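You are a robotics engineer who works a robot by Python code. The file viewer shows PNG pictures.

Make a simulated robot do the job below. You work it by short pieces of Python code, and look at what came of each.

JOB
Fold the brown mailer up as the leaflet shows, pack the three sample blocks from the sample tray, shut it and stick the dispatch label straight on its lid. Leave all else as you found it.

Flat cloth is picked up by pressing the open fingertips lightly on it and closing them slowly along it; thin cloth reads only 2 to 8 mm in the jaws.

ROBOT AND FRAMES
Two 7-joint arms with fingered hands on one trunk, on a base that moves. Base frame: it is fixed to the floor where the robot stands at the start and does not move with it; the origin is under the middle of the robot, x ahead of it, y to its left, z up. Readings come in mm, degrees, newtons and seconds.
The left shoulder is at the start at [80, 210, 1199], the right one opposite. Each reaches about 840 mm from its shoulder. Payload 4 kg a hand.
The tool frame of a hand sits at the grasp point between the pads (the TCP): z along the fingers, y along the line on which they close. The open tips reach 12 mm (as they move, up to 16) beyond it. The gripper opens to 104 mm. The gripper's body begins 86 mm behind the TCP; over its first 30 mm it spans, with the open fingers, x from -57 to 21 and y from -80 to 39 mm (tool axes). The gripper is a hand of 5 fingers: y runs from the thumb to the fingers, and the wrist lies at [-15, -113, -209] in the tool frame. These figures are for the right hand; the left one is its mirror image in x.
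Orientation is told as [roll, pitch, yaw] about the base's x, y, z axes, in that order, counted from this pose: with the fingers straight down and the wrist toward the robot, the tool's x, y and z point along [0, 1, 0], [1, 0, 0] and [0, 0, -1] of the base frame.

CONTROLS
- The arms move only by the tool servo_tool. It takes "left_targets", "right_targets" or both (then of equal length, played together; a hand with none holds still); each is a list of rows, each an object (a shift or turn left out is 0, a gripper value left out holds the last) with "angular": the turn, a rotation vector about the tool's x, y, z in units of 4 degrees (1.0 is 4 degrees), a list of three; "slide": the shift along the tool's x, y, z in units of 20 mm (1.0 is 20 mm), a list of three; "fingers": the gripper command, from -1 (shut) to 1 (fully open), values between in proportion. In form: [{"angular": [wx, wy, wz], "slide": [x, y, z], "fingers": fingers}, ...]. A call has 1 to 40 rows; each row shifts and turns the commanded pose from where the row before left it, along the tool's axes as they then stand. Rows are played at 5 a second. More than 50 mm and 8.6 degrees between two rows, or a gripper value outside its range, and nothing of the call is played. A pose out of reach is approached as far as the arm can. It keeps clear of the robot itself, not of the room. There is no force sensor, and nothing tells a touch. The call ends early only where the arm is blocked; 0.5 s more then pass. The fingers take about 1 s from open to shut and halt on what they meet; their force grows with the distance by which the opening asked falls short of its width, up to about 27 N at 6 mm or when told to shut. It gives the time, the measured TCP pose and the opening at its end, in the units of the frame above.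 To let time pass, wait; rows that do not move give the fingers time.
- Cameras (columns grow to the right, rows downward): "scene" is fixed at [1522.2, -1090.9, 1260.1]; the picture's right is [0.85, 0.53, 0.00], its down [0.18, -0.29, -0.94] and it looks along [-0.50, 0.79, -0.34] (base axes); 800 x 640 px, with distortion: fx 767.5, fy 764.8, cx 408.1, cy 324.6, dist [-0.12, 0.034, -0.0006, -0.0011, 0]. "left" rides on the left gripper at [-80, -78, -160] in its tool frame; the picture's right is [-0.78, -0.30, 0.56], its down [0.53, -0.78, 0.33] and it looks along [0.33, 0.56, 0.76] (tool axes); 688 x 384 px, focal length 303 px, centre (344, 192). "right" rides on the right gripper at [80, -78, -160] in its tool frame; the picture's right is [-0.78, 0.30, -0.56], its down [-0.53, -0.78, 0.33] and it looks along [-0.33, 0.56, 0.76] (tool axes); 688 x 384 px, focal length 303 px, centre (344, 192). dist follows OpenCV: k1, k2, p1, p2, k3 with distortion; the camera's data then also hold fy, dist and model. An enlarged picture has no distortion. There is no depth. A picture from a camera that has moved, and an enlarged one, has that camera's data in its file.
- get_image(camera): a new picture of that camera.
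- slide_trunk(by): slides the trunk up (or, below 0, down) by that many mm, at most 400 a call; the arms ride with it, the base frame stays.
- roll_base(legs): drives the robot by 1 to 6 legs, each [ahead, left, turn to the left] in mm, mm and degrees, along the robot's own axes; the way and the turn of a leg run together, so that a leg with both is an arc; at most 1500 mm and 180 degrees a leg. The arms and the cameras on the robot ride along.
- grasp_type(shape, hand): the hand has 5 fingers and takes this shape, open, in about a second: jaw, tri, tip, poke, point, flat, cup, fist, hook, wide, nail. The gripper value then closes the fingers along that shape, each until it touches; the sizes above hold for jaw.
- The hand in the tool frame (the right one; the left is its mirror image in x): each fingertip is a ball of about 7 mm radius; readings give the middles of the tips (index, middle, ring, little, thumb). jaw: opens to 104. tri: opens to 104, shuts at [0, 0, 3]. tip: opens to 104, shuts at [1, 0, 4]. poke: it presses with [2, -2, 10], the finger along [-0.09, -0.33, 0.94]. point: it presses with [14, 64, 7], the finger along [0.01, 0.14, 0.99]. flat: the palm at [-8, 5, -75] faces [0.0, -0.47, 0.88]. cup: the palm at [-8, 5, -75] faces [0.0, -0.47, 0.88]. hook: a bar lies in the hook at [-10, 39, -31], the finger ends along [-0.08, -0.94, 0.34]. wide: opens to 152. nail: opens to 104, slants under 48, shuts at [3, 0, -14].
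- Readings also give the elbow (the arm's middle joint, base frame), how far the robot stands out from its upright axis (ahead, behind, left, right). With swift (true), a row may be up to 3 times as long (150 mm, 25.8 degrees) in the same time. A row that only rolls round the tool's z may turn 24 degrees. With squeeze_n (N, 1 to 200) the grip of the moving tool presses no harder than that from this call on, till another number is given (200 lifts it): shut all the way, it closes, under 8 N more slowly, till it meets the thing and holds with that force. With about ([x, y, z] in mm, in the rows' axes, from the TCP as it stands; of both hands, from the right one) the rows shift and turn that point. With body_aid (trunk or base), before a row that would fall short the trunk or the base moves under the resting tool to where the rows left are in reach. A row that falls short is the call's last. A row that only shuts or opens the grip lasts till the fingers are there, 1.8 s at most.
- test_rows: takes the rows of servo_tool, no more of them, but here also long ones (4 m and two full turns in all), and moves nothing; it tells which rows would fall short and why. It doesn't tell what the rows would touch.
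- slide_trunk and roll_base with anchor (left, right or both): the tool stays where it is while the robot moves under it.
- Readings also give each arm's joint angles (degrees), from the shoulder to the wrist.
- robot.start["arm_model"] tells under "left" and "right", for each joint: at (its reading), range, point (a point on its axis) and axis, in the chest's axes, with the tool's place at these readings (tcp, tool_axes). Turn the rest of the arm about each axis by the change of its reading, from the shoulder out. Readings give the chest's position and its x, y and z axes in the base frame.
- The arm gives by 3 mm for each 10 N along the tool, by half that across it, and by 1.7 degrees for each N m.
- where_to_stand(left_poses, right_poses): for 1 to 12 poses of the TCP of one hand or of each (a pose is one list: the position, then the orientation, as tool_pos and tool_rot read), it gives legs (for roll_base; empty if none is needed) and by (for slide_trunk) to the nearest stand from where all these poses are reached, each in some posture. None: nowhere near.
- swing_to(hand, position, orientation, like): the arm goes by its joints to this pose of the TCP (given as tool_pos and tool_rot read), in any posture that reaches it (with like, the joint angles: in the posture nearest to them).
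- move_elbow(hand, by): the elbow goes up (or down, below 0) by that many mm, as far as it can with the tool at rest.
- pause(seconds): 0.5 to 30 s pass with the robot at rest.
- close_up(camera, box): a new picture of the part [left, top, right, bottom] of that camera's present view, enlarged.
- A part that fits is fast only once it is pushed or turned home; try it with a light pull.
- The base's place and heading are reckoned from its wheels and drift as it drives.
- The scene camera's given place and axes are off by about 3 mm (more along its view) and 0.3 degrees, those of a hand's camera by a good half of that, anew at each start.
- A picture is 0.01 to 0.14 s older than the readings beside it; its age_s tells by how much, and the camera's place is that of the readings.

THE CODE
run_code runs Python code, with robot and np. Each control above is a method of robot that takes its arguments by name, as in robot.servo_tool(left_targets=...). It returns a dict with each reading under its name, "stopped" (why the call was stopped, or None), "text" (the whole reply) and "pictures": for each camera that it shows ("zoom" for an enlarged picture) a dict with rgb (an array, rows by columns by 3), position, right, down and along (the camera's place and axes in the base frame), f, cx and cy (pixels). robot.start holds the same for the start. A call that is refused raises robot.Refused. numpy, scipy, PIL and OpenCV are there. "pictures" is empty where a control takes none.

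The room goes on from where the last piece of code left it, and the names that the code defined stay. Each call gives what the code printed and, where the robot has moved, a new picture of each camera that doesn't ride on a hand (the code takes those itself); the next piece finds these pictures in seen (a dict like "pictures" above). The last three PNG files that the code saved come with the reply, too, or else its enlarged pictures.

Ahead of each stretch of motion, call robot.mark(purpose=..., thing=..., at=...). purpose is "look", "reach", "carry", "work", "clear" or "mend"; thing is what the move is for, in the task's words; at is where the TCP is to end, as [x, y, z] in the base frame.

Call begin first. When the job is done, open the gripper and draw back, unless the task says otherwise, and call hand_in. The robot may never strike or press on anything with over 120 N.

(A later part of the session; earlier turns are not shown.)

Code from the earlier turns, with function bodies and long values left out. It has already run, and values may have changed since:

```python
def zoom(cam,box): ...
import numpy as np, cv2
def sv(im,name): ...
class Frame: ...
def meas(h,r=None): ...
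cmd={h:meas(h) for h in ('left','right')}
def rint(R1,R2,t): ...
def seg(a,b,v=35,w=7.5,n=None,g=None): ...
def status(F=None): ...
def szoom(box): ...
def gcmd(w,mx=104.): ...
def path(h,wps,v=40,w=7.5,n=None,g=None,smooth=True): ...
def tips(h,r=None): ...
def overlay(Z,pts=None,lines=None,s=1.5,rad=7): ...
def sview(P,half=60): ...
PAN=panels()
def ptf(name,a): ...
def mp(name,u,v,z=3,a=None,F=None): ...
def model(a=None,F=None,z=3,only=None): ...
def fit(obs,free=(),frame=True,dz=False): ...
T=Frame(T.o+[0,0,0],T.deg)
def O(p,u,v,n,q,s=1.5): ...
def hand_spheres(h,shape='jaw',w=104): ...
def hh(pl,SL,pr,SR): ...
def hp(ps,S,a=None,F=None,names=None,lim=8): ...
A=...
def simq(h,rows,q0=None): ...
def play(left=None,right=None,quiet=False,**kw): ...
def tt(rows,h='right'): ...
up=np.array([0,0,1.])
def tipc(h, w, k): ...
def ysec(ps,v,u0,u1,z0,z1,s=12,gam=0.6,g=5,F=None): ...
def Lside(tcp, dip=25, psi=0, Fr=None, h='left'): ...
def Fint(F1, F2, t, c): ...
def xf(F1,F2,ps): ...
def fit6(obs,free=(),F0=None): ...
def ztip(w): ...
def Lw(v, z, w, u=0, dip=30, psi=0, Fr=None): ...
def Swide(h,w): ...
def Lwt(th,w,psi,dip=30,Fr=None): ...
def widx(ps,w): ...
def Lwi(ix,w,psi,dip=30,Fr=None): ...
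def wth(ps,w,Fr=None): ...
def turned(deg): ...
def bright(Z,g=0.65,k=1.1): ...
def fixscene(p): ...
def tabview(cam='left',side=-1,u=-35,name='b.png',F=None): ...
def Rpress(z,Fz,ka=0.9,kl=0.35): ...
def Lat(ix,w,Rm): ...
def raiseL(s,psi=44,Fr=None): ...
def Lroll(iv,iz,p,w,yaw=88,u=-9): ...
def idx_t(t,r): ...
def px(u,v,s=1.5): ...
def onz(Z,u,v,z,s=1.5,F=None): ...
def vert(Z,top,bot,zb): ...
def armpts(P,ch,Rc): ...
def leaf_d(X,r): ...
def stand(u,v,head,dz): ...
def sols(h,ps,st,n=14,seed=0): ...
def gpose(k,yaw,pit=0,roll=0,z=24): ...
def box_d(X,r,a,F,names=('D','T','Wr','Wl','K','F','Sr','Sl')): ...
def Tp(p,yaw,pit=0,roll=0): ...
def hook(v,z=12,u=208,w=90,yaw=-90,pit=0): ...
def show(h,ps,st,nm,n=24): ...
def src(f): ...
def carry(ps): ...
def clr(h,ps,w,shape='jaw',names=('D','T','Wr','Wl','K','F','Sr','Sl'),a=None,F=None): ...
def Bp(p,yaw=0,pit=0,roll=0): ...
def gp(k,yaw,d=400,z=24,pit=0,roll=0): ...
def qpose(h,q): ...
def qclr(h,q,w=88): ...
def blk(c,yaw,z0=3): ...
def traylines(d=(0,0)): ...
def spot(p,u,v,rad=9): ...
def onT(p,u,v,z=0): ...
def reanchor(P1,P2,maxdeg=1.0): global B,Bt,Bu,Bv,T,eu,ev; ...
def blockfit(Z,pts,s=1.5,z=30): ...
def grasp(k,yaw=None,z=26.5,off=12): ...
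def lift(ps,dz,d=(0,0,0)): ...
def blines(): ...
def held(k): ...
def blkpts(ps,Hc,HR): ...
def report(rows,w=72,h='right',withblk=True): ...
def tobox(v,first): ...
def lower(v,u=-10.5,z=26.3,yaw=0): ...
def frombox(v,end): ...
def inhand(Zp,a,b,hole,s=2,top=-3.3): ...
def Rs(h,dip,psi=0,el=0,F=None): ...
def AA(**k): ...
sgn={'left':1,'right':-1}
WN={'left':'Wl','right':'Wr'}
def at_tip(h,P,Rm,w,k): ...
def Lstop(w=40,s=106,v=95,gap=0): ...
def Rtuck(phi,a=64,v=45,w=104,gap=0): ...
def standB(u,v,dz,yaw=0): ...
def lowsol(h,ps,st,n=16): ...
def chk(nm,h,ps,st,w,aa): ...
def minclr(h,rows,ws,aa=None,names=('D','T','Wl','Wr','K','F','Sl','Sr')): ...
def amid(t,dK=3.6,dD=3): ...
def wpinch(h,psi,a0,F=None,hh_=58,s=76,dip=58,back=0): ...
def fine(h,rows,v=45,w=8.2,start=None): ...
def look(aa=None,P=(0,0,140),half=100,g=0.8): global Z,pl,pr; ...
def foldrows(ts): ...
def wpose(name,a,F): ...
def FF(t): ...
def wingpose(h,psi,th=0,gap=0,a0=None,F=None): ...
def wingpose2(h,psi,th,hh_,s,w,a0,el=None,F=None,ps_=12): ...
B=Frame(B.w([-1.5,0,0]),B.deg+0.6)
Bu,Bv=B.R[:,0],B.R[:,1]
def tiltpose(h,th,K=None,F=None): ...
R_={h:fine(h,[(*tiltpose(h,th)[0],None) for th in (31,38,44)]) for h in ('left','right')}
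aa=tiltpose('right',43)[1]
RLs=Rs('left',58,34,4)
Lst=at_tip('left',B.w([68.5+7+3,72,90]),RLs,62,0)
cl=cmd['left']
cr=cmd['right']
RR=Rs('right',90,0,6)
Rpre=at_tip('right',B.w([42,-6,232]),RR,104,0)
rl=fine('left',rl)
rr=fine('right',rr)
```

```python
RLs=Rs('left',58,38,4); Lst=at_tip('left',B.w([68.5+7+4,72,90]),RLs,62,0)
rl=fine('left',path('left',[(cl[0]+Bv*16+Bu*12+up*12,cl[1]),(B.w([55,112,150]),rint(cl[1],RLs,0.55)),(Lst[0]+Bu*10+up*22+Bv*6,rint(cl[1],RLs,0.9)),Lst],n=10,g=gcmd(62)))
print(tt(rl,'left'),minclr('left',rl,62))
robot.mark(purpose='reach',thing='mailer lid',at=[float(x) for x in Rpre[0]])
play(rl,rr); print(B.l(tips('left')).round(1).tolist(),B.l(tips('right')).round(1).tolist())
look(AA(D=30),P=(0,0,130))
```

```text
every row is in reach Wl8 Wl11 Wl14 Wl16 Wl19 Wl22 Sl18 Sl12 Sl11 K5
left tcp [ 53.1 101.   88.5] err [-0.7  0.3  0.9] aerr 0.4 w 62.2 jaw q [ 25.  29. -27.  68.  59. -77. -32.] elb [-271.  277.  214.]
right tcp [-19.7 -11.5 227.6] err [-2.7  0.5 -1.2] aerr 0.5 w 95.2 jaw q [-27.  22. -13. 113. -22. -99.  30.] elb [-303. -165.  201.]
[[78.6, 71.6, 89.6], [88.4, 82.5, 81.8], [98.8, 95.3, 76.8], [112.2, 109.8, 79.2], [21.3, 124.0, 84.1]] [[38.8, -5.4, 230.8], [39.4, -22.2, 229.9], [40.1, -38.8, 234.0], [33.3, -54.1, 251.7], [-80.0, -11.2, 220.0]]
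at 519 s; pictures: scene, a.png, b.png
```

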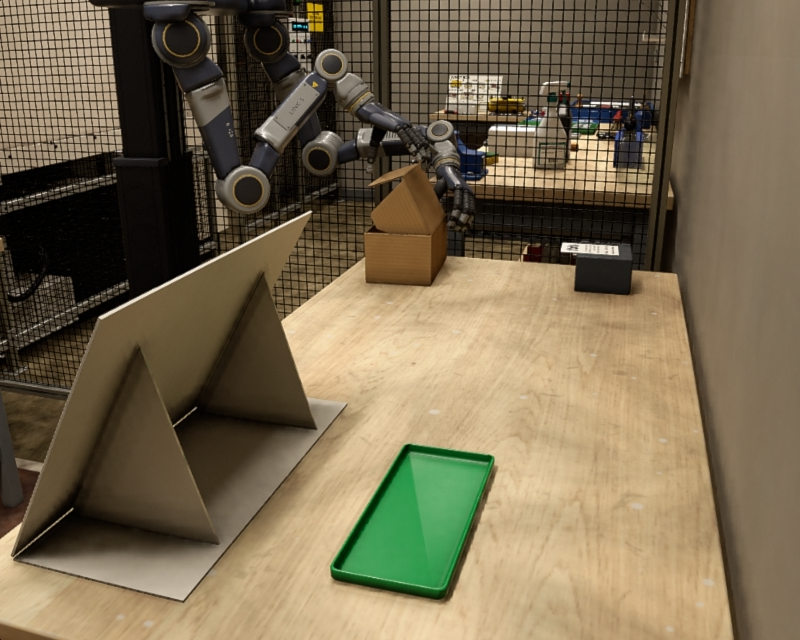

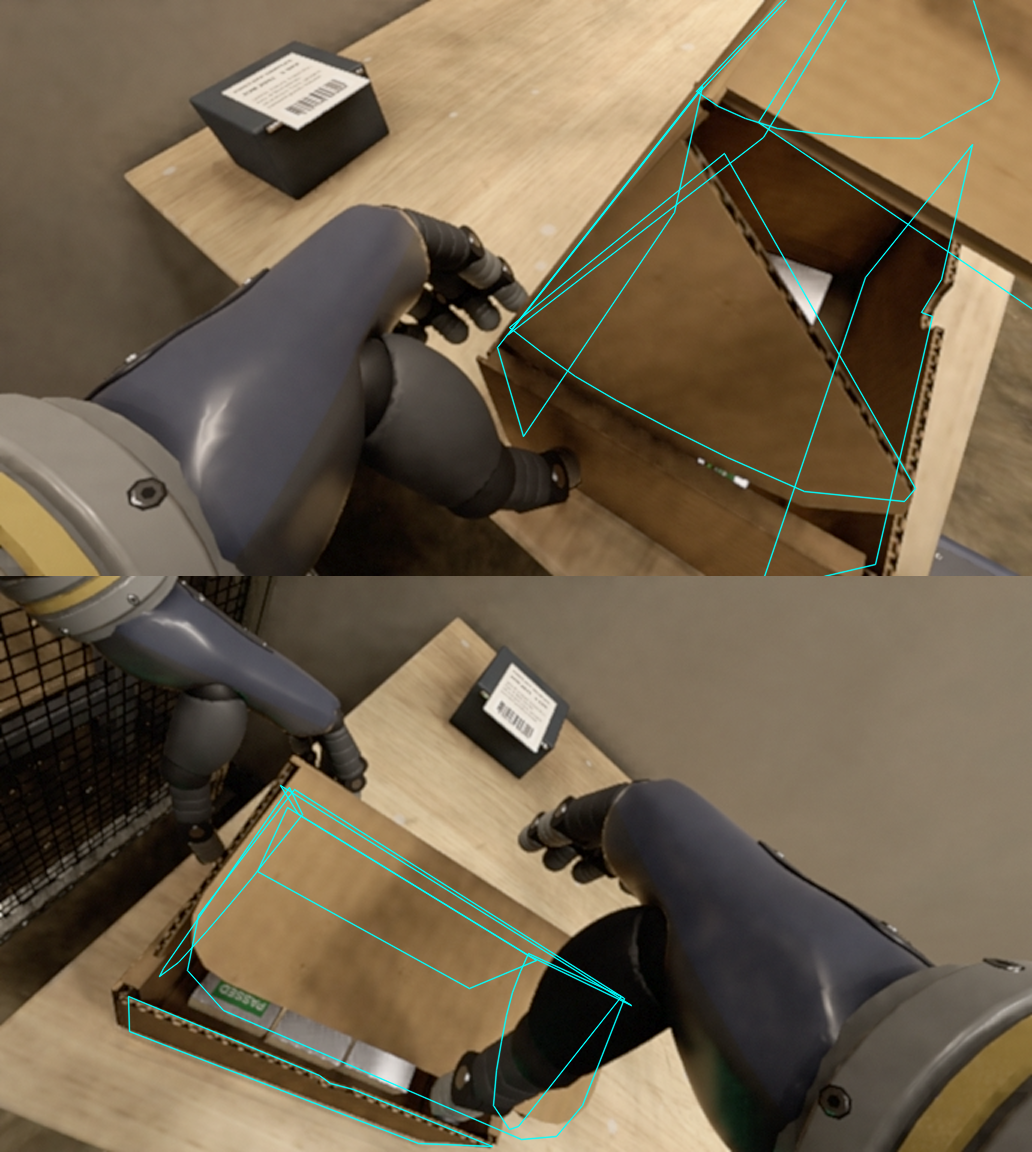

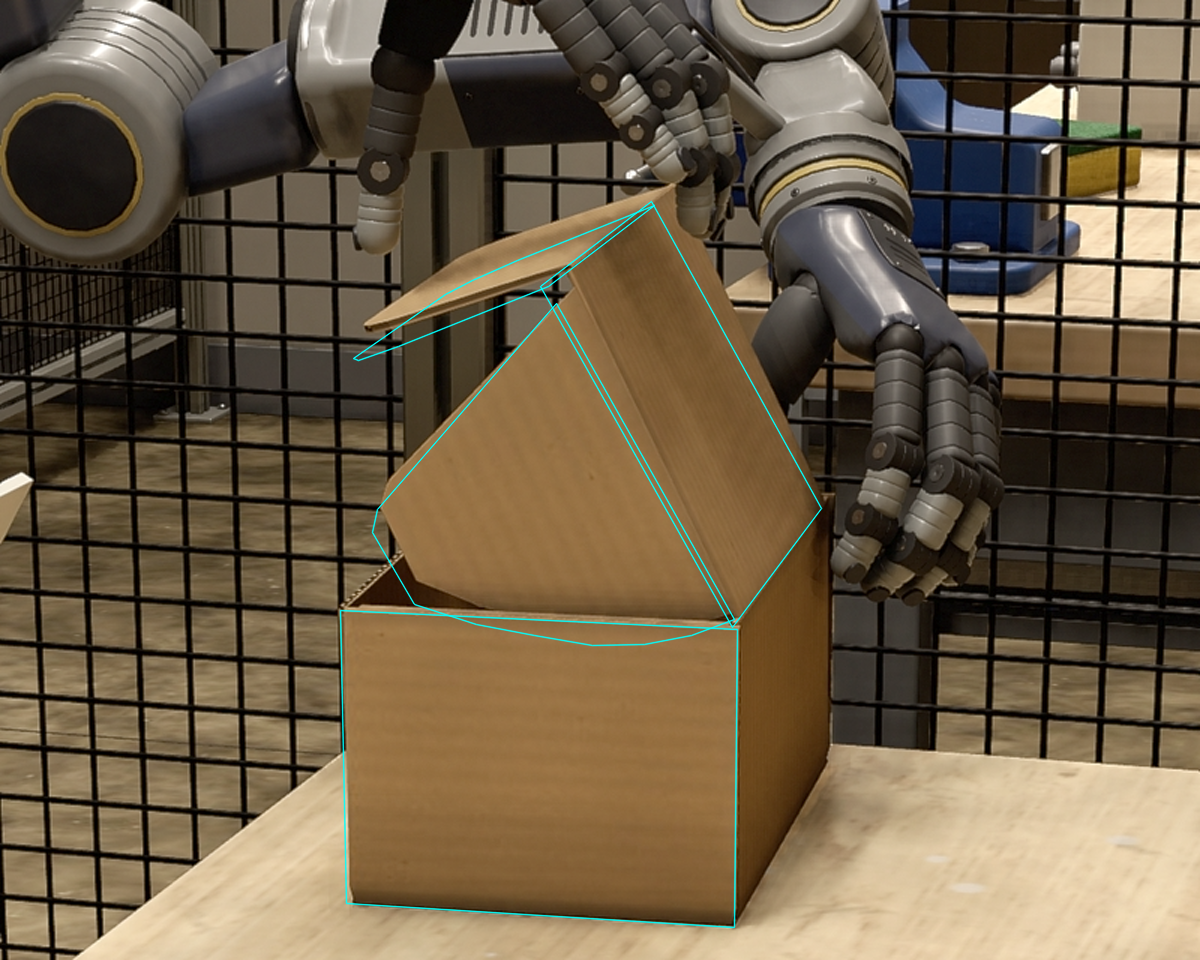

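```python
A.update(D=24.3)
def ridge(th,phi,s,a,gap=0,v=-3):
    aa=AA(D=th-(A['K']-90),T=phi); Pf=mp('D',170+s,v,-7-gap,a=aa); Pt=mp('T',300+a,v,-8.3-gap,a=aa); d=B.R.T@(Pf-Pt)
    L=np.hypot(d[0],d[2]); el=np.degrees(np.arctan2(d[2],d[0]))+1; w=L-15; Rm=Rs('right',90,0,el)
    return (Pt-Rm@tipc('right',w,4),Rm),w,el,aa
SEQ=[(24.3,82.6,114,60,5),(24.3,82.6,113,59,0),(31,84,107,56,0),(38,92,101,53,0),(44,102,96,51,0),(48,110,93,49,0),(51,113,92,48,0)]
rows=[]
for x in SEQ+[(56,112,92,48,0),(61,108,92,46,0)]:
    ps,w,el,aa=ridge(*x); print(x[:2],B.l(ps[0]).round(),'w %.0f el %.0f'%(w,el),'tip',B.l(mp('T',380,0,0,a=aa)).round(1),hp(ps,hand_spheres('right','jaw',w),aa,names=('D','T','F'),lim=12)); rows.append((*ps,gcmd(w)))
p0=rows[0]; pre=[(p0[0]+up*18+Bu*2,rint(cmd['right'][1],p0[1],0.6),gcmd(76))]
allr=fine('right',pre+rows); print(len(allr),tt(allr)); print([x[0].round().tolist() for x in simq('right',allr)][:4]); print(minclr('right',allr[:3],[90,76,70]))
```

```text
(24.3, 82.6) [ -8.  -3. 220.] w 66 el -3 tip [-64.   -0.  201.2] {'D': (5.0, [-11, 40, 4]), 'T': (5.0, [0, -41, 2])}
(24.3, 82.6) [ -9.  -3. 216.] w 59 el -2 tip [-64.   -0.  201.2] {'D': (-0.1, [-11, 37, 4]), 'T': (-0.0, [0, -38, 2])}
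(31, 84) [-18.  -3. 204.] w 59 el 1 tip [-73.6  -0.  183.5] {'D': (-0.1, [-11, 37, 4]), 'T': (-0.0, [0, -38, 2])}
(38, 92) [-25.  -3. 188.] w 57 el 8 tip [-75.8  -0.  156.7] {'D': (-0.1, [-11, 36, 4]), 'T': (-0.0, [0, -37, 2])}
(44, 102) [-28.  -3. 173.] w 54 el 16 tip [-69.8   0.  132.5] {'D': (-0.1, [-11, 34, 4]), 'T': (-0.0, [0, -35, 2])}
(48, 110) [-28.  -3. 164.] w 50 el 22 tip [-61.5  -0.  117.9] {'D': (-0.2, [-11, 32, 4]), 'T': (-0.0, [0, -33, 2])}
(51, 113) [-29.  -3. 159.] w 48 el 25 tip [-58.1  -0.  109.8] {'D': (-0.2, [-11, 31, 4]), 'T': (-0.0, [0, -32, 2])}
(56, 112) [-34.  -3. 151.] w 49 el 30 tip [-59.4  -0.   99.3] {'D': (-0.2, [-11, 31, 4]), 'T': (0.0, [0, -32, 2])}
(61, 108) [-39.  -3. 143.] w 49 el 31 tip [-64.    0.   89.3] {'D': (-0.2, [-11, 32, 4]), 'T': (-0.0, [0, -33, 2])}
11 every row is in reach
[[-31.0, 30.0, -5.0, 107.0, -19.0, -104.0, 26.0], [-34.0, 29.0, 0.0, 104.0, -19.0, -104.0, 25.0], [-38.0, 28.0, 4.0, 105.0, -21.0, -102.0, 23.0], [-42.0, 23.0, 7.0, 107.0, -23.0, -97.0, 25.0]]
T23 T7 T2
at 521 s; pictures: scene
```

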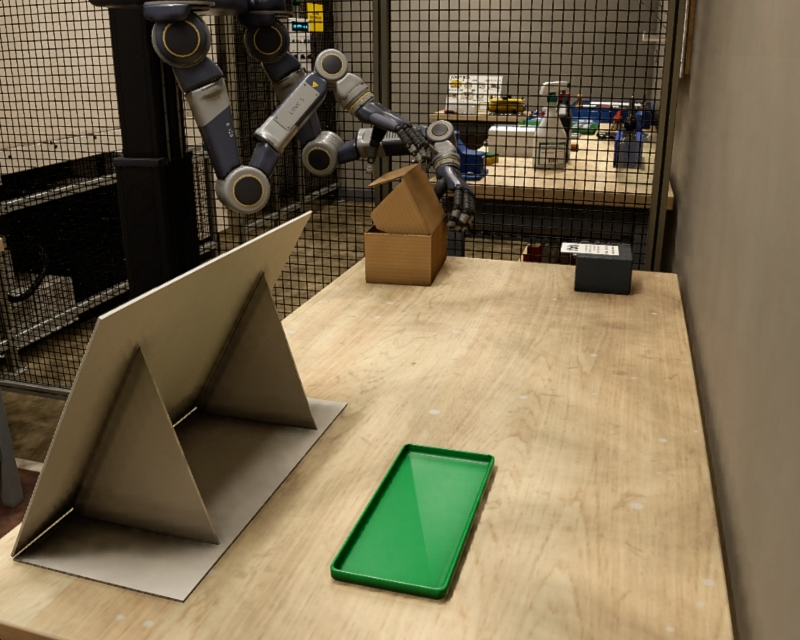

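```python
import inspect
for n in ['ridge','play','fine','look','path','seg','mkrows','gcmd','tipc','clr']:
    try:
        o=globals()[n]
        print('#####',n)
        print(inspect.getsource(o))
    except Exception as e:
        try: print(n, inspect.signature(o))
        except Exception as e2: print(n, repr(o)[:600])
print(SEQ)
status()
```

```text
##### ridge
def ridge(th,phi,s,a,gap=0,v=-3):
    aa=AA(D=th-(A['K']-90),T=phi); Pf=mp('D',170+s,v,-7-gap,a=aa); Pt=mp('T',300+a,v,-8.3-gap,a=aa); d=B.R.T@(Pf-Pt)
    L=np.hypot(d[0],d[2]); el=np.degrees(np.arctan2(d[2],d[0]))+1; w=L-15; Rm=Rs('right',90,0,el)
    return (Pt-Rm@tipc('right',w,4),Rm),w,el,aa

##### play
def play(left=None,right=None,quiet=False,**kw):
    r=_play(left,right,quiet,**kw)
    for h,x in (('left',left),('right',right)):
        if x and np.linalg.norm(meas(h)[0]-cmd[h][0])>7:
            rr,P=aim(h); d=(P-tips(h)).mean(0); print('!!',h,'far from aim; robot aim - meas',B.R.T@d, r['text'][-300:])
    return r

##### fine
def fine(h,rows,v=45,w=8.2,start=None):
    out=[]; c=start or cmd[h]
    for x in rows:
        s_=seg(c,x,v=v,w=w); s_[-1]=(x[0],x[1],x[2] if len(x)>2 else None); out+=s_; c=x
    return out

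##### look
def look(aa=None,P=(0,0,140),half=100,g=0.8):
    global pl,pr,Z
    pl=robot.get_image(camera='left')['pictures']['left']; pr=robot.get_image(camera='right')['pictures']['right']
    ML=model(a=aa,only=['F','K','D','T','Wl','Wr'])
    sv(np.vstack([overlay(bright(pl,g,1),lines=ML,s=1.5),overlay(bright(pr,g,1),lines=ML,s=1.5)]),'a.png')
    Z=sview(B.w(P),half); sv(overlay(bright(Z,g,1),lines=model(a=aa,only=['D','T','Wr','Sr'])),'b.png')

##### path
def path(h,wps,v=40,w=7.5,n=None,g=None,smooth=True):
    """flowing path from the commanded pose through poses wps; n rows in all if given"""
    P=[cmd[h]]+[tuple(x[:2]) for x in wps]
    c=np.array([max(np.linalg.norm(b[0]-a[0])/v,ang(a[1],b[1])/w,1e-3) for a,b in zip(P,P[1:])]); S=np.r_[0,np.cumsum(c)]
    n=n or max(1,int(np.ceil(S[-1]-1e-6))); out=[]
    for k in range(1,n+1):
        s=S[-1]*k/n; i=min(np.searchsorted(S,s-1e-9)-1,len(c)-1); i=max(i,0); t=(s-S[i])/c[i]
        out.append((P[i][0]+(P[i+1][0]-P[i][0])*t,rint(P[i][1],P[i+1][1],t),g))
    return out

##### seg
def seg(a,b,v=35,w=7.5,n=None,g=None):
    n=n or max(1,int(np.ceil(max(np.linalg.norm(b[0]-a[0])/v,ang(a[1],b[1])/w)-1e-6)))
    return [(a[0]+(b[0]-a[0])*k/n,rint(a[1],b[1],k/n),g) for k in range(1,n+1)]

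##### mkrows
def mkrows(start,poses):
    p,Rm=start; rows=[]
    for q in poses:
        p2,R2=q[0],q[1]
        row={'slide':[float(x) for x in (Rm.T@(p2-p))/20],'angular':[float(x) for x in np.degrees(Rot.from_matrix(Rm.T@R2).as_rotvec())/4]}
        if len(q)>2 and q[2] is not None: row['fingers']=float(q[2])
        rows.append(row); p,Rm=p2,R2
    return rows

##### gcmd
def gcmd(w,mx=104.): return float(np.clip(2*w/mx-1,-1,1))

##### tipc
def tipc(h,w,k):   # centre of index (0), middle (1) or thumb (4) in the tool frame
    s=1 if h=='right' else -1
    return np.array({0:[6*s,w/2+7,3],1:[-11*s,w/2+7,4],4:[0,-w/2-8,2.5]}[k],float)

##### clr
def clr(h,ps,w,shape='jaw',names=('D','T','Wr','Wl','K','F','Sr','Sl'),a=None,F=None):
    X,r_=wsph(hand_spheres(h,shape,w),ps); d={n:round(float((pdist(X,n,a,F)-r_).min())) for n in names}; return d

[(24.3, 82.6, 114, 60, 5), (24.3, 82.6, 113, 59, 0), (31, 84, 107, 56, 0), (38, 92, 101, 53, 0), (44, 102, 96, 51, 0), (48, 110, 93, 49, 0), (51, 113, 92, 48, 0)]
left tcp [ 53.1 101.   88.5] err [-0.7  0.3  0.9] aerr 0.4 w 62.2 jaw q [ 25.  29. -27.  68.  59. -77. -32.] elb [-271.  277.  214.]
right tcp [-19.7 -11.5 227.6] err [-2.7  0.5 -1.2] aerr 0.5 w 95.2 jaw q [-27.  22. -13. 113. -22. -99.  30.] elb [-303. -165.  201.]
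at 521 s; pictures: none, as the robot has not moved
```

```python
look()
for k,v in PAN.items(): print(k,v)
```

```text
base (None, None, None, [(-67, -107.5), (-67, 107.5), (67, 107.5), (67, -107.5)])
F ('base', (-67, 0), (0, 1, 0), [(-67, -104.5), (-67, 104.5), (-170, 104.5), (-170, 10), (-160, 0), (-170, -10), (-170, -104.5)])
K ('base', (67, 0), (0, -1, 0), [(67, -104.5), (67, 104.5), (170, 104.5), (170, -104.5)])
D ('K', (170, 0), (0, -1, 0), [(170, -97), (170, 97), (300, 97), (300, -97)])
T ('D', (300, 0), (0, -1, 0), [(300, -92.5), (300, 92.5), (356, 92.5), (373, 85), (380, 68), (380, -68), (373, -85), (356, -92.5)])
EFl ('F', (0, 104.5), (1, 0, 0), [(-70, 104.5), (-70, 163), (-74, 167.5), (-151, 167.5), (-165, 142), (-167.5, 104.5)])
EKl ('K', (0, 104.5), (1, 0, 0), [(70, 104.5), (70, 163), (74, 167.5), (151, 167.5), (165, 142), (167.5, 104.5)])
Wl ('D', (0, 96.5), (1, 0, 0), [(172, 96.5), (174, 112), (179, 128), (187, 144), (199, 160), (212, 176), (228, 191.5), (256, 191.5), (262, 186), (292.5, 96.5)])
Sl ('base', (0, 107.5), (1, 0, 0), [(-68.5, 107.5), (-68.5, 211.5), (68.5, 211.5), (68.5, 107.5)])
Pl ('Sl', (0, 211.5), (1, 0, 0), [(-64, 211.5), (-64, 217.5), (64, 217.5), (64, 211.5)])
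Il ('Pl', (0, 217.5), (1, 0, 0), [(-64, 217.5), (-61, 319.5), (-47, 319.5), (-45, 322.5), (-25, 322.5), (-23, 319.5), (23, 319.5), (25, 322.5), (45, 322.5), (47, 319.5), (61, 319.5), (64, 217.5)])
EFr ('F', (0, -104.5), (-1, 0, 0), [(-70, -104.5), (-70, -163), (-74, -167.5), (-151, -167.5), (-165, -142), (-167.5, -104.5)])
EKr ('K', (0, -104.5), (-1, 0, 0), [(70, -104.5), (70, -163), (74, -167.5), (151, -167.5), (165, -142), (167.5, -104.5)])
Wr ('D', (0, -96.5), (-1, 0, 0), [(172, -96.5), (174, -112), (179, -128), (187, -144), (199, -160), (212, -176), (228, -191.5), (256, -191.5), (262, -186), (292.5, -96.5)])
Sr ('base', (0, -107.5), (-1, 0, 0), [(-68.5, -107.5), (-68.5, -211.5), (68.5, -211.5), (68.5, -107.5)])
Pr ('Sr', (0, -211.5), (-1, 0, 0), [(-64, -211.5), (-64, -217.5), (64, -217.5), (64, -211.5)])
Ir ('Pr', (0, -217.5), (-1, 0, 0), [(-64, -217.5), (-61, -319.5), (-47, -319.5), (-45, -322.5), (-25, -322.5), (-23, -319.5), (23, -319.5), (25, -322.5), (45, -322.5), (47, -319.5), (61, -319.5), (64, -217.5)])
at 524 s; pictures: a.png, b.png
```

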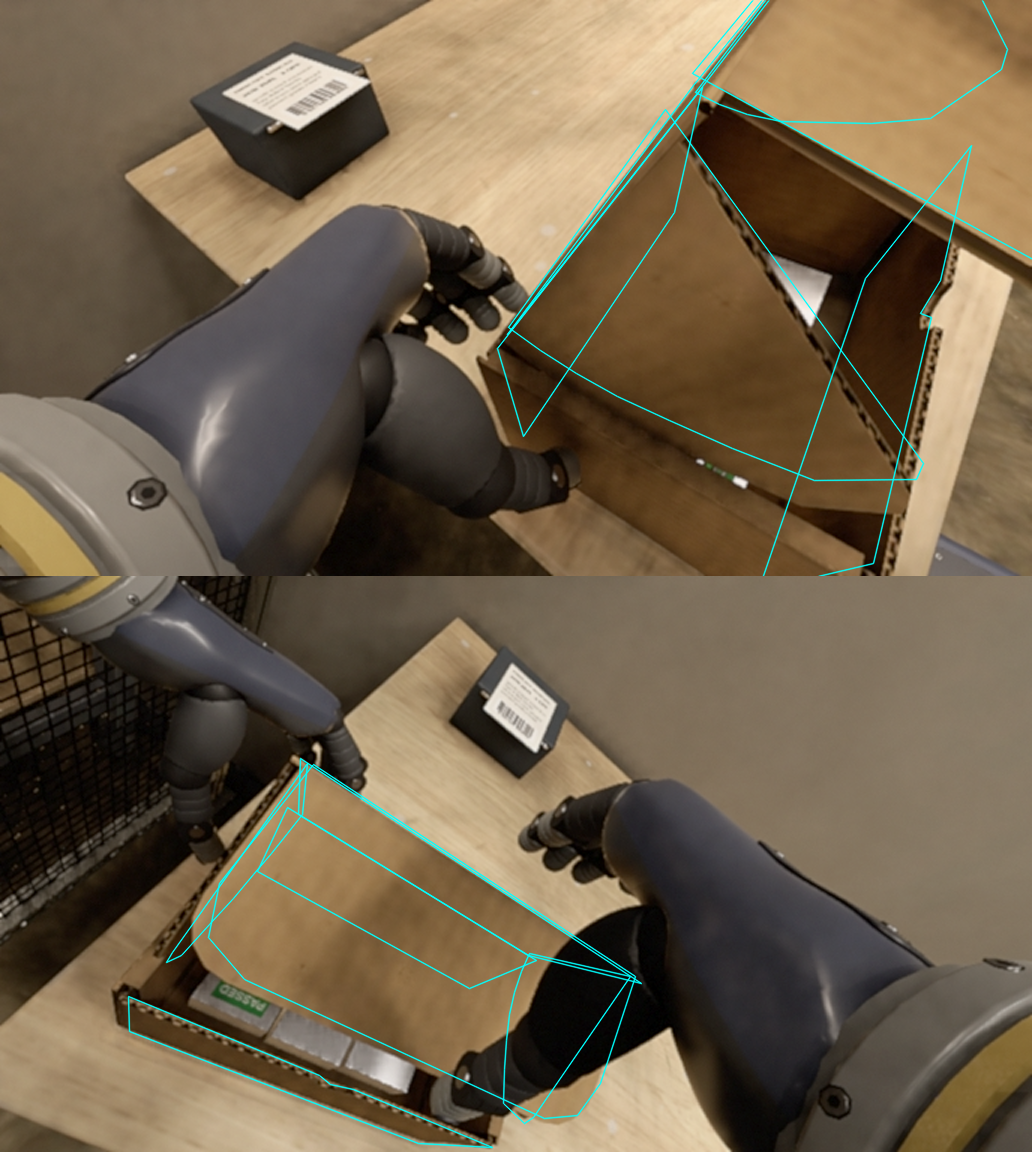

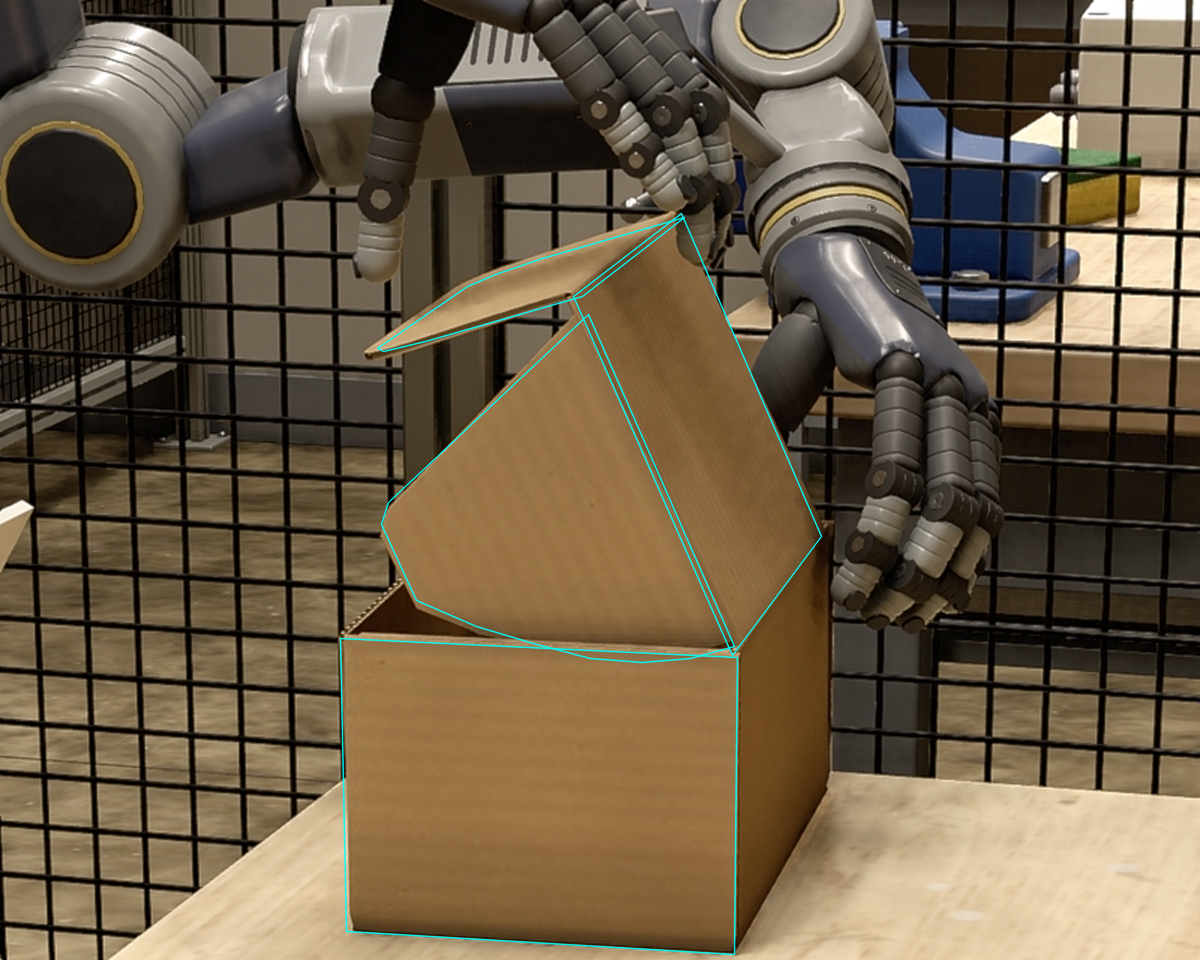

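```python
SEQ2=[(24.3, 82.6, 114, 60, 5), (24.3, 82.6, 113, 59, 0), (31, 84, 107, 56, 0), (38, 92, 101, 53, 0), (44, 102, 96, 51, 0), (48, 110, 93, 49, 0), (51, 113, 92, 48, 0)]
for s_ in SEQ2+[(56,112,92,48,0),(61,108,92,48,0)]:
    ps,w,el,aa=ridge(*s_)
    tip=B.l(mp('T',380,0,1.5,a=aa))
    print(s_,B.l(ps[0]).round(1),'w %.1f el %.1f'%(w,el),'tip',tip.round(1),clr('right',ps,w,a=aa))
for r in allr: print(B.l(r[0]).round(1),r[2] and round((r[2]+1)*52,1))
print(tt(allr))
```

```text
(24.3, 82.6, 114, 60, 5) [ -7.8  -3.  220. ] w 65.8 el -3.1 tip [-63.6   0.  199.7] {'D': 5, 'T': 5, 'Wr': 50, 'Wl': 85, 'K': 107, 'F': 108, 'Sr': 128, 'Sl': 144}
(24.3, 82.6, 113, 59, 0) [ -8.7  -3.  216.2] w 59.2 el -2.3 tip [-63.6   0.  199.7] {'D': 0, 'T': 0, 'Wr': 48, 'Wl': 84, 'K': 106, 'F': 104, 'Sr': 126, 'Sl': 142}
(31, 84, 107, 56, 0) [-17.9  -3.  204. ] w 59.0 el 0.6 tip [-73.    0.  182.1] {'D': 0, 'T': 0, 'Wr': 48, 'Wl': 84, 'K': 99, 'F': 89, 'Sr': 117, 'Sl': 134}
(38, 92, 101, 53, 0) [-24.7  -3.  188. ] w 57.0 el 8.1 tip [-74.9   0.  155.5] {'D': 0, 'T': 0, 'Wr': 48, 'Wl': 84, 'K': 93, 'F': 68, 'Sr': 108, 'Sl': 124}
(44, 102, 96, 51, 0) [-27.7  -3.  173.5] w 53.8 el 16.4 tip [-68.6  -0.  131.7] {'D': 0, 'T': 0, 'Wr': 47, 'Wl': 84, 'K': 88, 'F': 49, 'Sr': 101, 'Sl': 114}
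(48, 110, 93, 49, 0) [-28.   -3.  164.4] w 50.0 el 22.0 tip [-60.1   0.  117.3] {'D': 0, 'T': 0, 'Wr': 47, 'Wl': 84, 'K': 85, 'F': 38, 'Sr': 96, 'Sl': 109}
(51, 113, 92, 48, 0) [-29.3  -3.  158.9] w 48.2 el 25.4 tip [-56.6   0.  109.4] {'D': 0, 'T': 0, 'Wr': 47, 'Wl': 84, 'K': 84, 'F': 32, 'Sr': 94, 'Sl': 107}
(56, 112, 92, 48, 0) [-34.1  -3.  150.5] w 48.7 el 29.8 tip [-57.9  -0.   98.9] {'D': 0, 'T': 0, 'Wr': 47, 'Wl': 84, 'K': 84, 'F': 21, 'Sr': 90, 'Sl': 104}
(61, 108, 92, 48, 0) [-39.2  -3.  142.3] w 50.8 el 32.4 tip [-62.5   0.   89. ] {'D': 0, 'T': 0, 'Wr': 47, 'Wl': 84, 'K': 84, 'F': 11, 'Sr': 85, 'Sl': 102}
[ -5.8  -3.  238. ] 76.0
[ -7.8  -3.  220. ] 65.8
[ -8.7  -3.  216.2] 59.2
[-17.9  -3.  204. ] 59.0
[-24.7  -3.  188. ] 57.0
[-26.2  -3.  180.7] None
[-27.7  -3.  173.5] 53.8
[-28.   -3.  164.4] 50.0
[-29.3  -3.  158.9] 48.2
[-34.1  -3.  150.5] 48.7
[-38.9  -3.  143.3] 49.4
every row is in reach
at 527 s; pictures: scene
```

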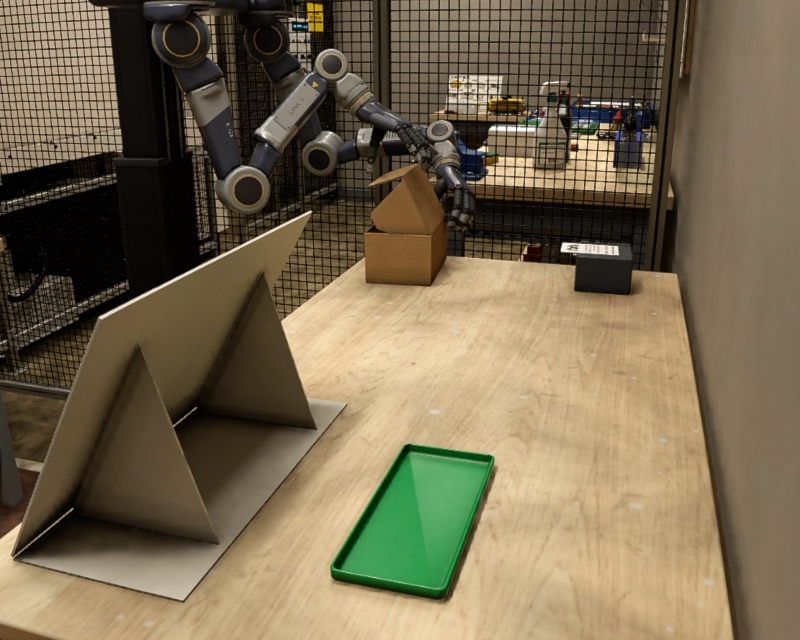

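```python
robot.mark(purpose='work',thing='mailer lid (lower it and bend the tuck in)',at=[float(x) for x in allr[7][0]])
rr=allr[:8]
L0=cmd['left']
lrows=seg(L0,(L0[0]-2*Bu,L0[1]),n=len(rr))
r=play(left=lrows,right=rr)
status()
look(AA(D=47.7,T=110),P=(-20,0,130))
```

```text
left tcp [ 53.  102.4  88.4] err [1.2 1.8 0.8] aerr 0.5 w 62.2 jaw q [ 25.  29. -27.  68.  59. -77. -32.] elb [-271.  277.  214.]
right tcp [-29.9  -2.7 163.3] err [-1.9  0.3 -1.1] aerr 0.3 w 46.0 jaw q [-32.   0. -16. 112. -42. -69.  47.] elb [-400. -221.  184.]
left tcp [ 53.  102.4  88.4] err [1.2 1.8 0.8] aerr 0.5 w 62.2 jaw q [ 25.  29. -27.  68.  59. -77. -32.] elb [-271.  277.  214.]
right tcp [-29.9  -2.7 163.3] err [-1.9  0.3 -1.1] aerr 0.3 w 46.0 jaw q [-32.   0. -16. 112. -42. -69.  47.] elb [-400. -221.  184.]
at 529 s; pictures: scene, a.png, b.png
```

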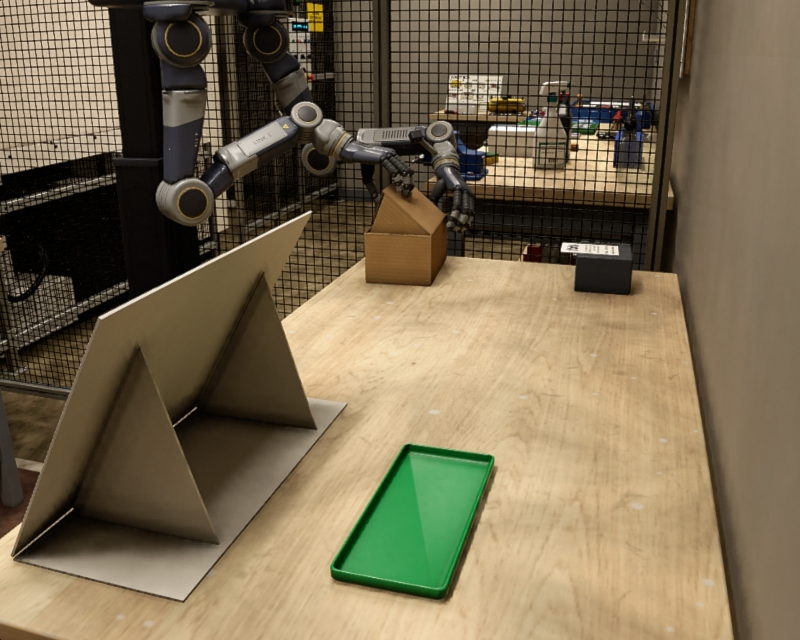

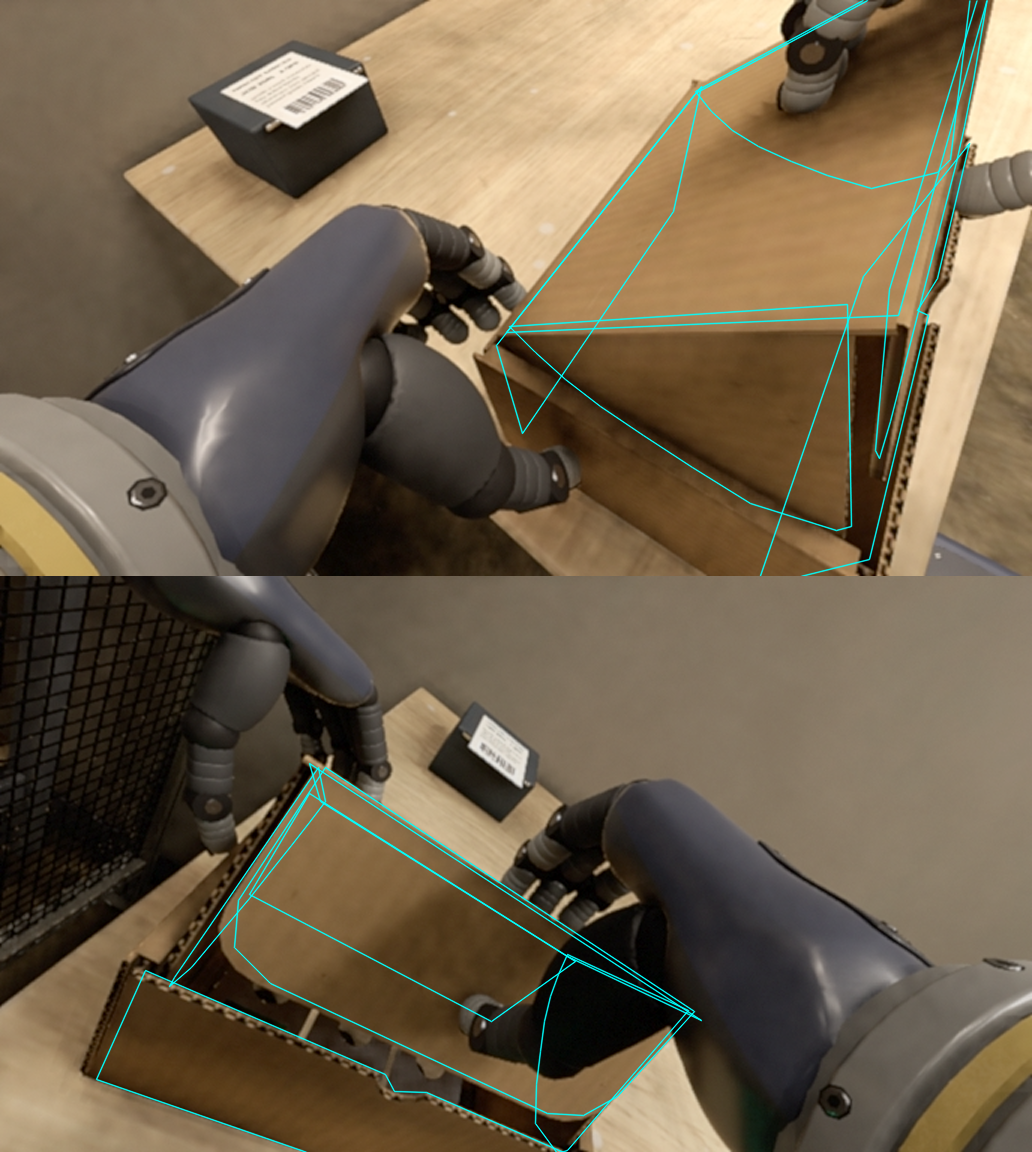

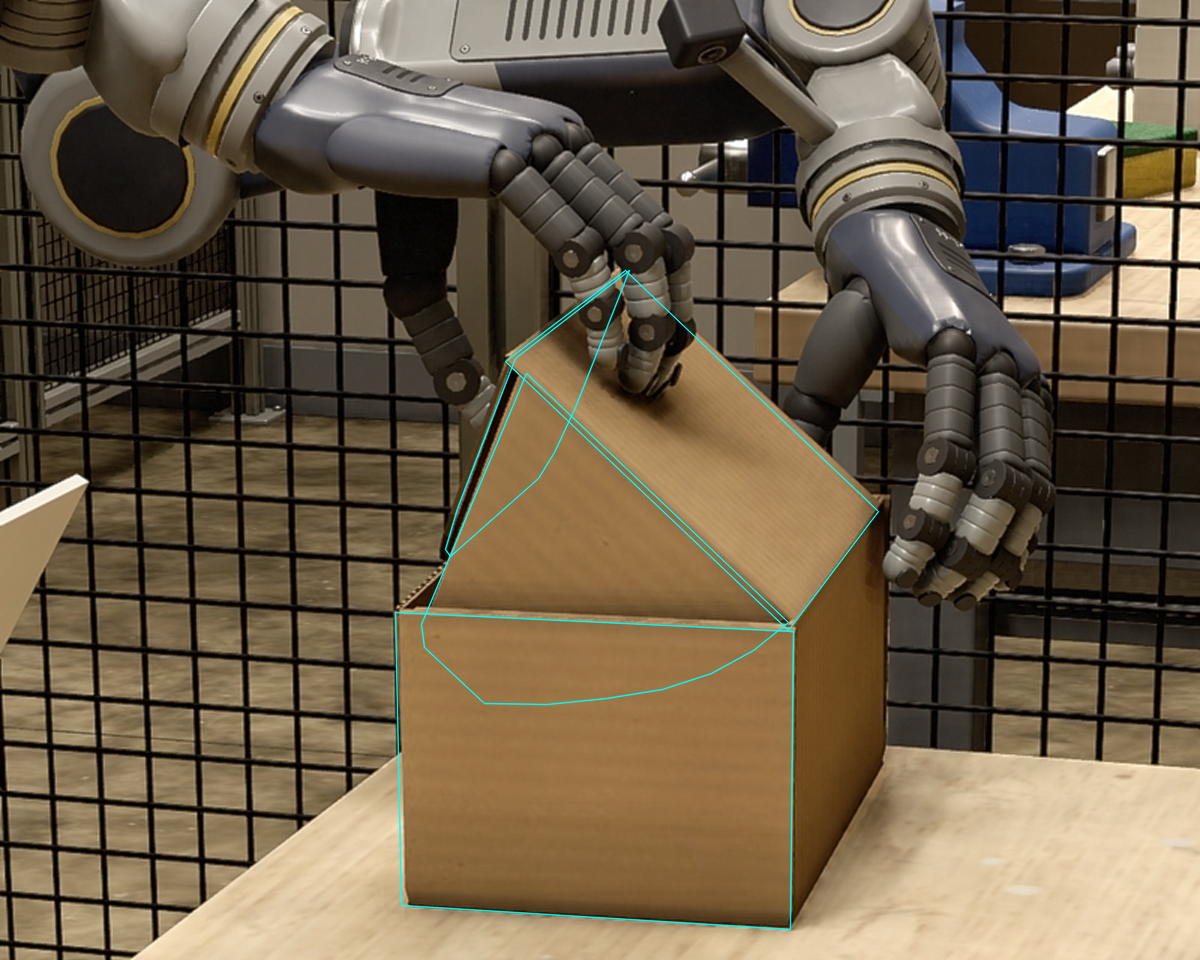

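```python
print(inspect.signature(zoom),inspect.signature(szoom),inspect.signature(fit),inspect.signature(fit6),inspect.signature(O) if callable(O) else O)
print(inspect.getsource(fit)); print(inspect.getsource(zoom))
ZL=robot.close_up(camera='left',box=[520,170,688,384])['pictures']['zoom']
aa=AA(D=47.7,T=110)
sv(overlay(bright(ZL,0.7,1),lines=model(a=aa,only=['F','T'],z=0)+model(a=aa,only=['F'],z=3),s=1.5),'a.png')
Z=sview(B.w((-60,-100,130)),45); sv(overlay(bright(Z,0.7,1),lines=model(a=aa,only=['T','F'],z=0)),'b.png')
print(ZL['rgb'].shape)
```

```text
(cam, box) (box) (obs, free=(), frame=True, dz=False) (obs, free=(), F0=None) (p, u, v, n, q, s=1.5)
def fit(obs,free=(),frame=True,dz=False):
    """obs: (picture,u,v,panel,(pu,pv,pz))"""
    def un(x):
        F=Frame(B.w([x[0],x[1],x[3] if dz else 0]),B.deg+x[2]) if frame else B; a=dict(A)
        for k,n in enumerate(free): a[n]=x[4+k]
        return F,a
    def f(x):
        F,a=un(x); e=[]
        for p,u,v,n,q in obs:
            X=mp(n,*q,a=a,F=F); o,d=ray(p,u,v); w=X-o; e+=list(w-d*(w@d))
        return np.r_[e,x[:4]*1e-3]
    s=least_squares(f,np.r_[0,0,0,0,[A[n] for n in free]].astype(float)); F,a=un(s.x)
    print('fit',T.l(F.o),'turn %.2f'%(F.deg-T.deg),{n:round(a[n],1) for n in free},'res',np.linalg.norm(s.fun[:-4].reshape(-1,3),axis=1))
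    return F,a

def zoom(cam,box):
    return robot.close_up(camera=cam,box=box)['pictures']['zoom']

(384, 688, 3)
at 529 s; pictures: a.png, b.png
```

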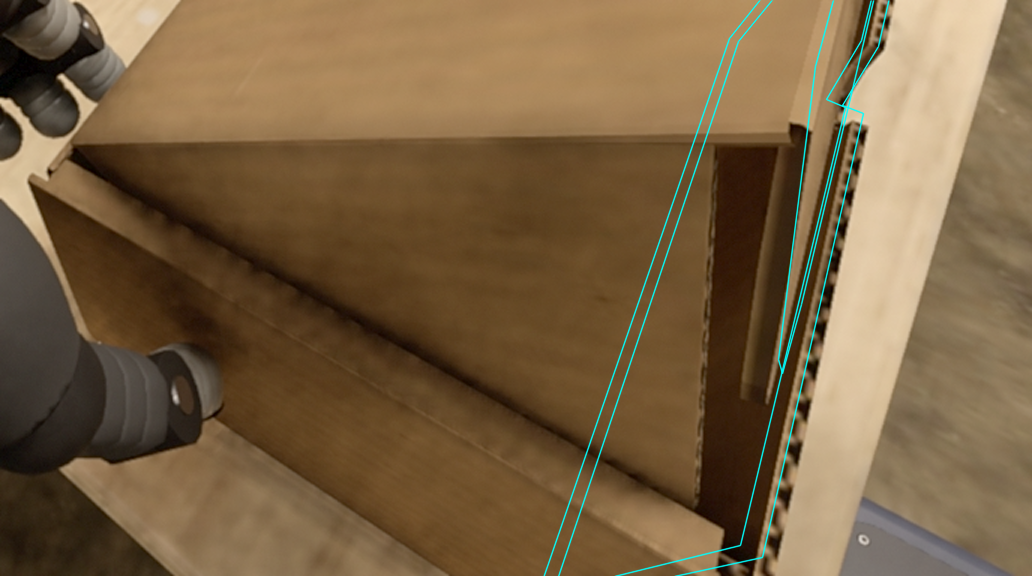

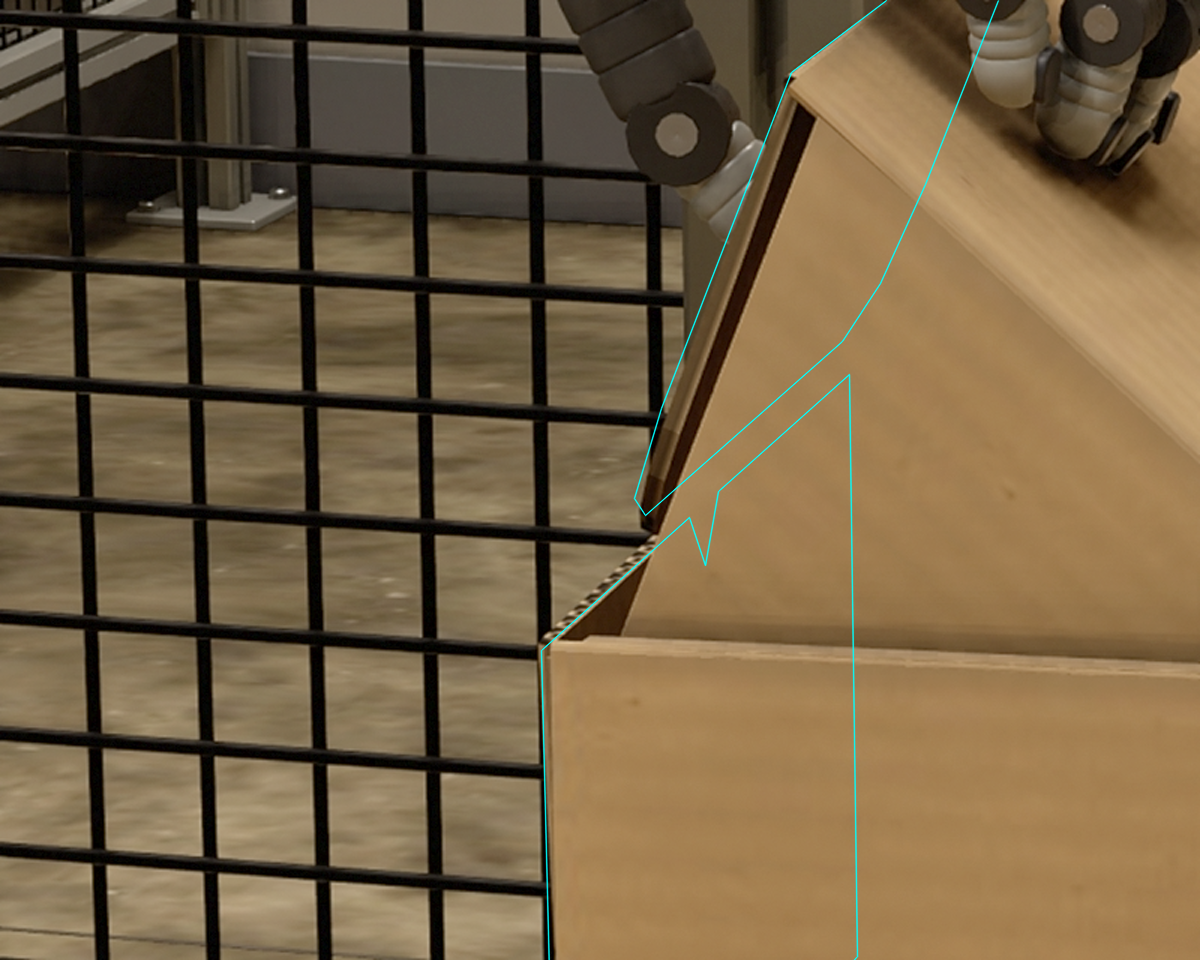

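```python
tp=tips('right'); print(B.l(tp).round(1) if hasattr(B.l(tp),'round') else tp)
aa=AA(D=47.7,T=111)
Rm_,t_=ptf('D',aa)
for k in range(5): print(k,(Rm_.T@(B.l(tp[k])-t_)).round(1))
p_,R_=meas('right'); loc=(tp-p_)@R_; print(loc.round(1))
MID=loc[1].copy()
def presspose(th,s,el,gap=0,v=-14):
    aa=AA(D=th-(A['K']-90),T=np.interp(th,[61,70,80,90],[108,101,95,90])); Rm=Rs('right',90,0,el)
    return (mp('D',170+s,v,-7-gap,a=aa)-Rm@MID,Rm),aa
rows=[]
for s_ in [(51,113,92,48,0),(56,112,92,48,0)]:
    ps,w,el,aa=ridge(*s_); rows.append((ps[0],ps[1],None)); print(B.l(ps[0]).round(1),el)
for th,s,el in [(56,92,29),(62,92,25),(68,93,18),(74,95,11),(80,97,5),(86,99,2),(90,100,0)]:
    ps,aa=presspose(th,s,el); print(th,B.l(ps[0]).round(1),'thumb',B.l(ps[0]+ps[1]@loc[4]).round(1),clr('right',ps,47,a=aa))
```

```text
[[  0.1   3.4 171.8]
 [ -0.8 -13.1 172. ]
 [ -2.  -30.4 174.4]
 [ -8.6 -44.8 185.5]
 [-56.2  -2.1 149.8]]
0 [264.4   3.4  -4.1]
1 [265.1 -13.1  -3.6]
2 [267.6 -30.4  -4.6]
3 [279.9 -44.8  -8.5]
4 [291.5  -2.1  49.9]
[[  6.   31.    3.5]
 [-10.5  30.2   3. ]
 [-27.8  30.    0.3]
 [-42.1  28.1 -12.5]
 [  0.6 -29.4   2.5]]
[-29.3  -3.  158.9] 25.427524408980855
[-34.1  -3.  150.5] 29.817761755666794
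56 [-32.9  -3.5 151. ] thumb [-57.4  -2.9 134.5] {'D': 0, 'T': -5, 'Wr': 47, 'Wl': 85, 'K': 83, 'F': 22, 'Sr': 89, 'Sl': 105}
62 [-39.4  -3.5 145.2] thumb [-65.   -2.9 130.5] {'D': 0, 'T': 2, 'Wr': 48, 'Wl': 85, 'K': 83, 'F': 18, 'Sr': 84, 'Sl': 104}
68 [-46.2  -3.5 140.7] thumb [-73.4  -2.9 129.3] {'D': -1, 'T': 7, 'Wr': 49, 'Wl': 86, 'K': 84, 'F': 18, 'Sr': 79, 'Sl': 104}
74 [-52.7  -3.5 136. ] thumb [-81.1  -2.9 128. ] {'D': -1, 'T': 13, 'Wr': 50, 'Wl': 86, 'K': 86, 'F': 20, 'Sr': 73, 'Sl': 102}
80 [-57.9  -3.5 130.1] thumb [-87.   -2.9 125. ] {'D': -1, 'T': 17, 'Wr': 50, 'Wl': 86, 'K': 84, 'F': 21, 'Sr': 68, 'Sl': 100}
86 [-62.   -3.5 121.8] thumb [-91.3  -2.9 118.3] {'D': -1, 'T': 21, 'Wr': 50, 'Wl': 86, 'K': 83, 'F': 20, 'Sr': 63, 'Sl': 98}
90 [-63.7  -3.5 116. ] thumb [-93.1  -2.9 113.5] {'D': -1, 'T': 23, 'Wr': 50, 'Wl': 86, 'K': 81, 'F': 20, 'Sr': 60, 'Sl': 96}
at 529 s; pictures: none, as the robot has not moved
```

```python
rows=[]
for s_ in [(51,113,92,48,0),(56,112,92,48,0)]:
    ps,w,el,aa=ridge(*s_); rows.append((ps[0],ps[1],None))
for th,s,el in [(61,93,28),(66,93,22),(71,94,15),(76,96,9),(80,97,5)]:
    ps,aa=presspose(th,s,el); rows.append((ps[0],ps[1],None))
rows=fine('right',rows); print(len(rows),tt(rows))
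robot.mark(purpose='work',thing='mailer lid (slide the tuck in)',at=[float(x) for x in rows[-1][0]])
r=play(right=rows)
look(AA(D=80,T=96),P=(0,0,90))
```

```text
7 every row is in reach
left tcp [ 52.7 102.7  88. ] err [0.9 2.  0.4] aerr 0.5 w 62.2 jaw q [ 25.  28. -27.  69.  59. -77. -32.] elb [-273.  279.  215.]
right tcp [-57.9  -4.3 130. ] err [ 0.  -0.8 -0.1] aerr 0.3 w 50.0 jaw q [-30.   5. -14. 110. -27. -83.  40.] elb [-382. -209.  187.]
at 531 s; pictures: scene, a.png, b.png
```

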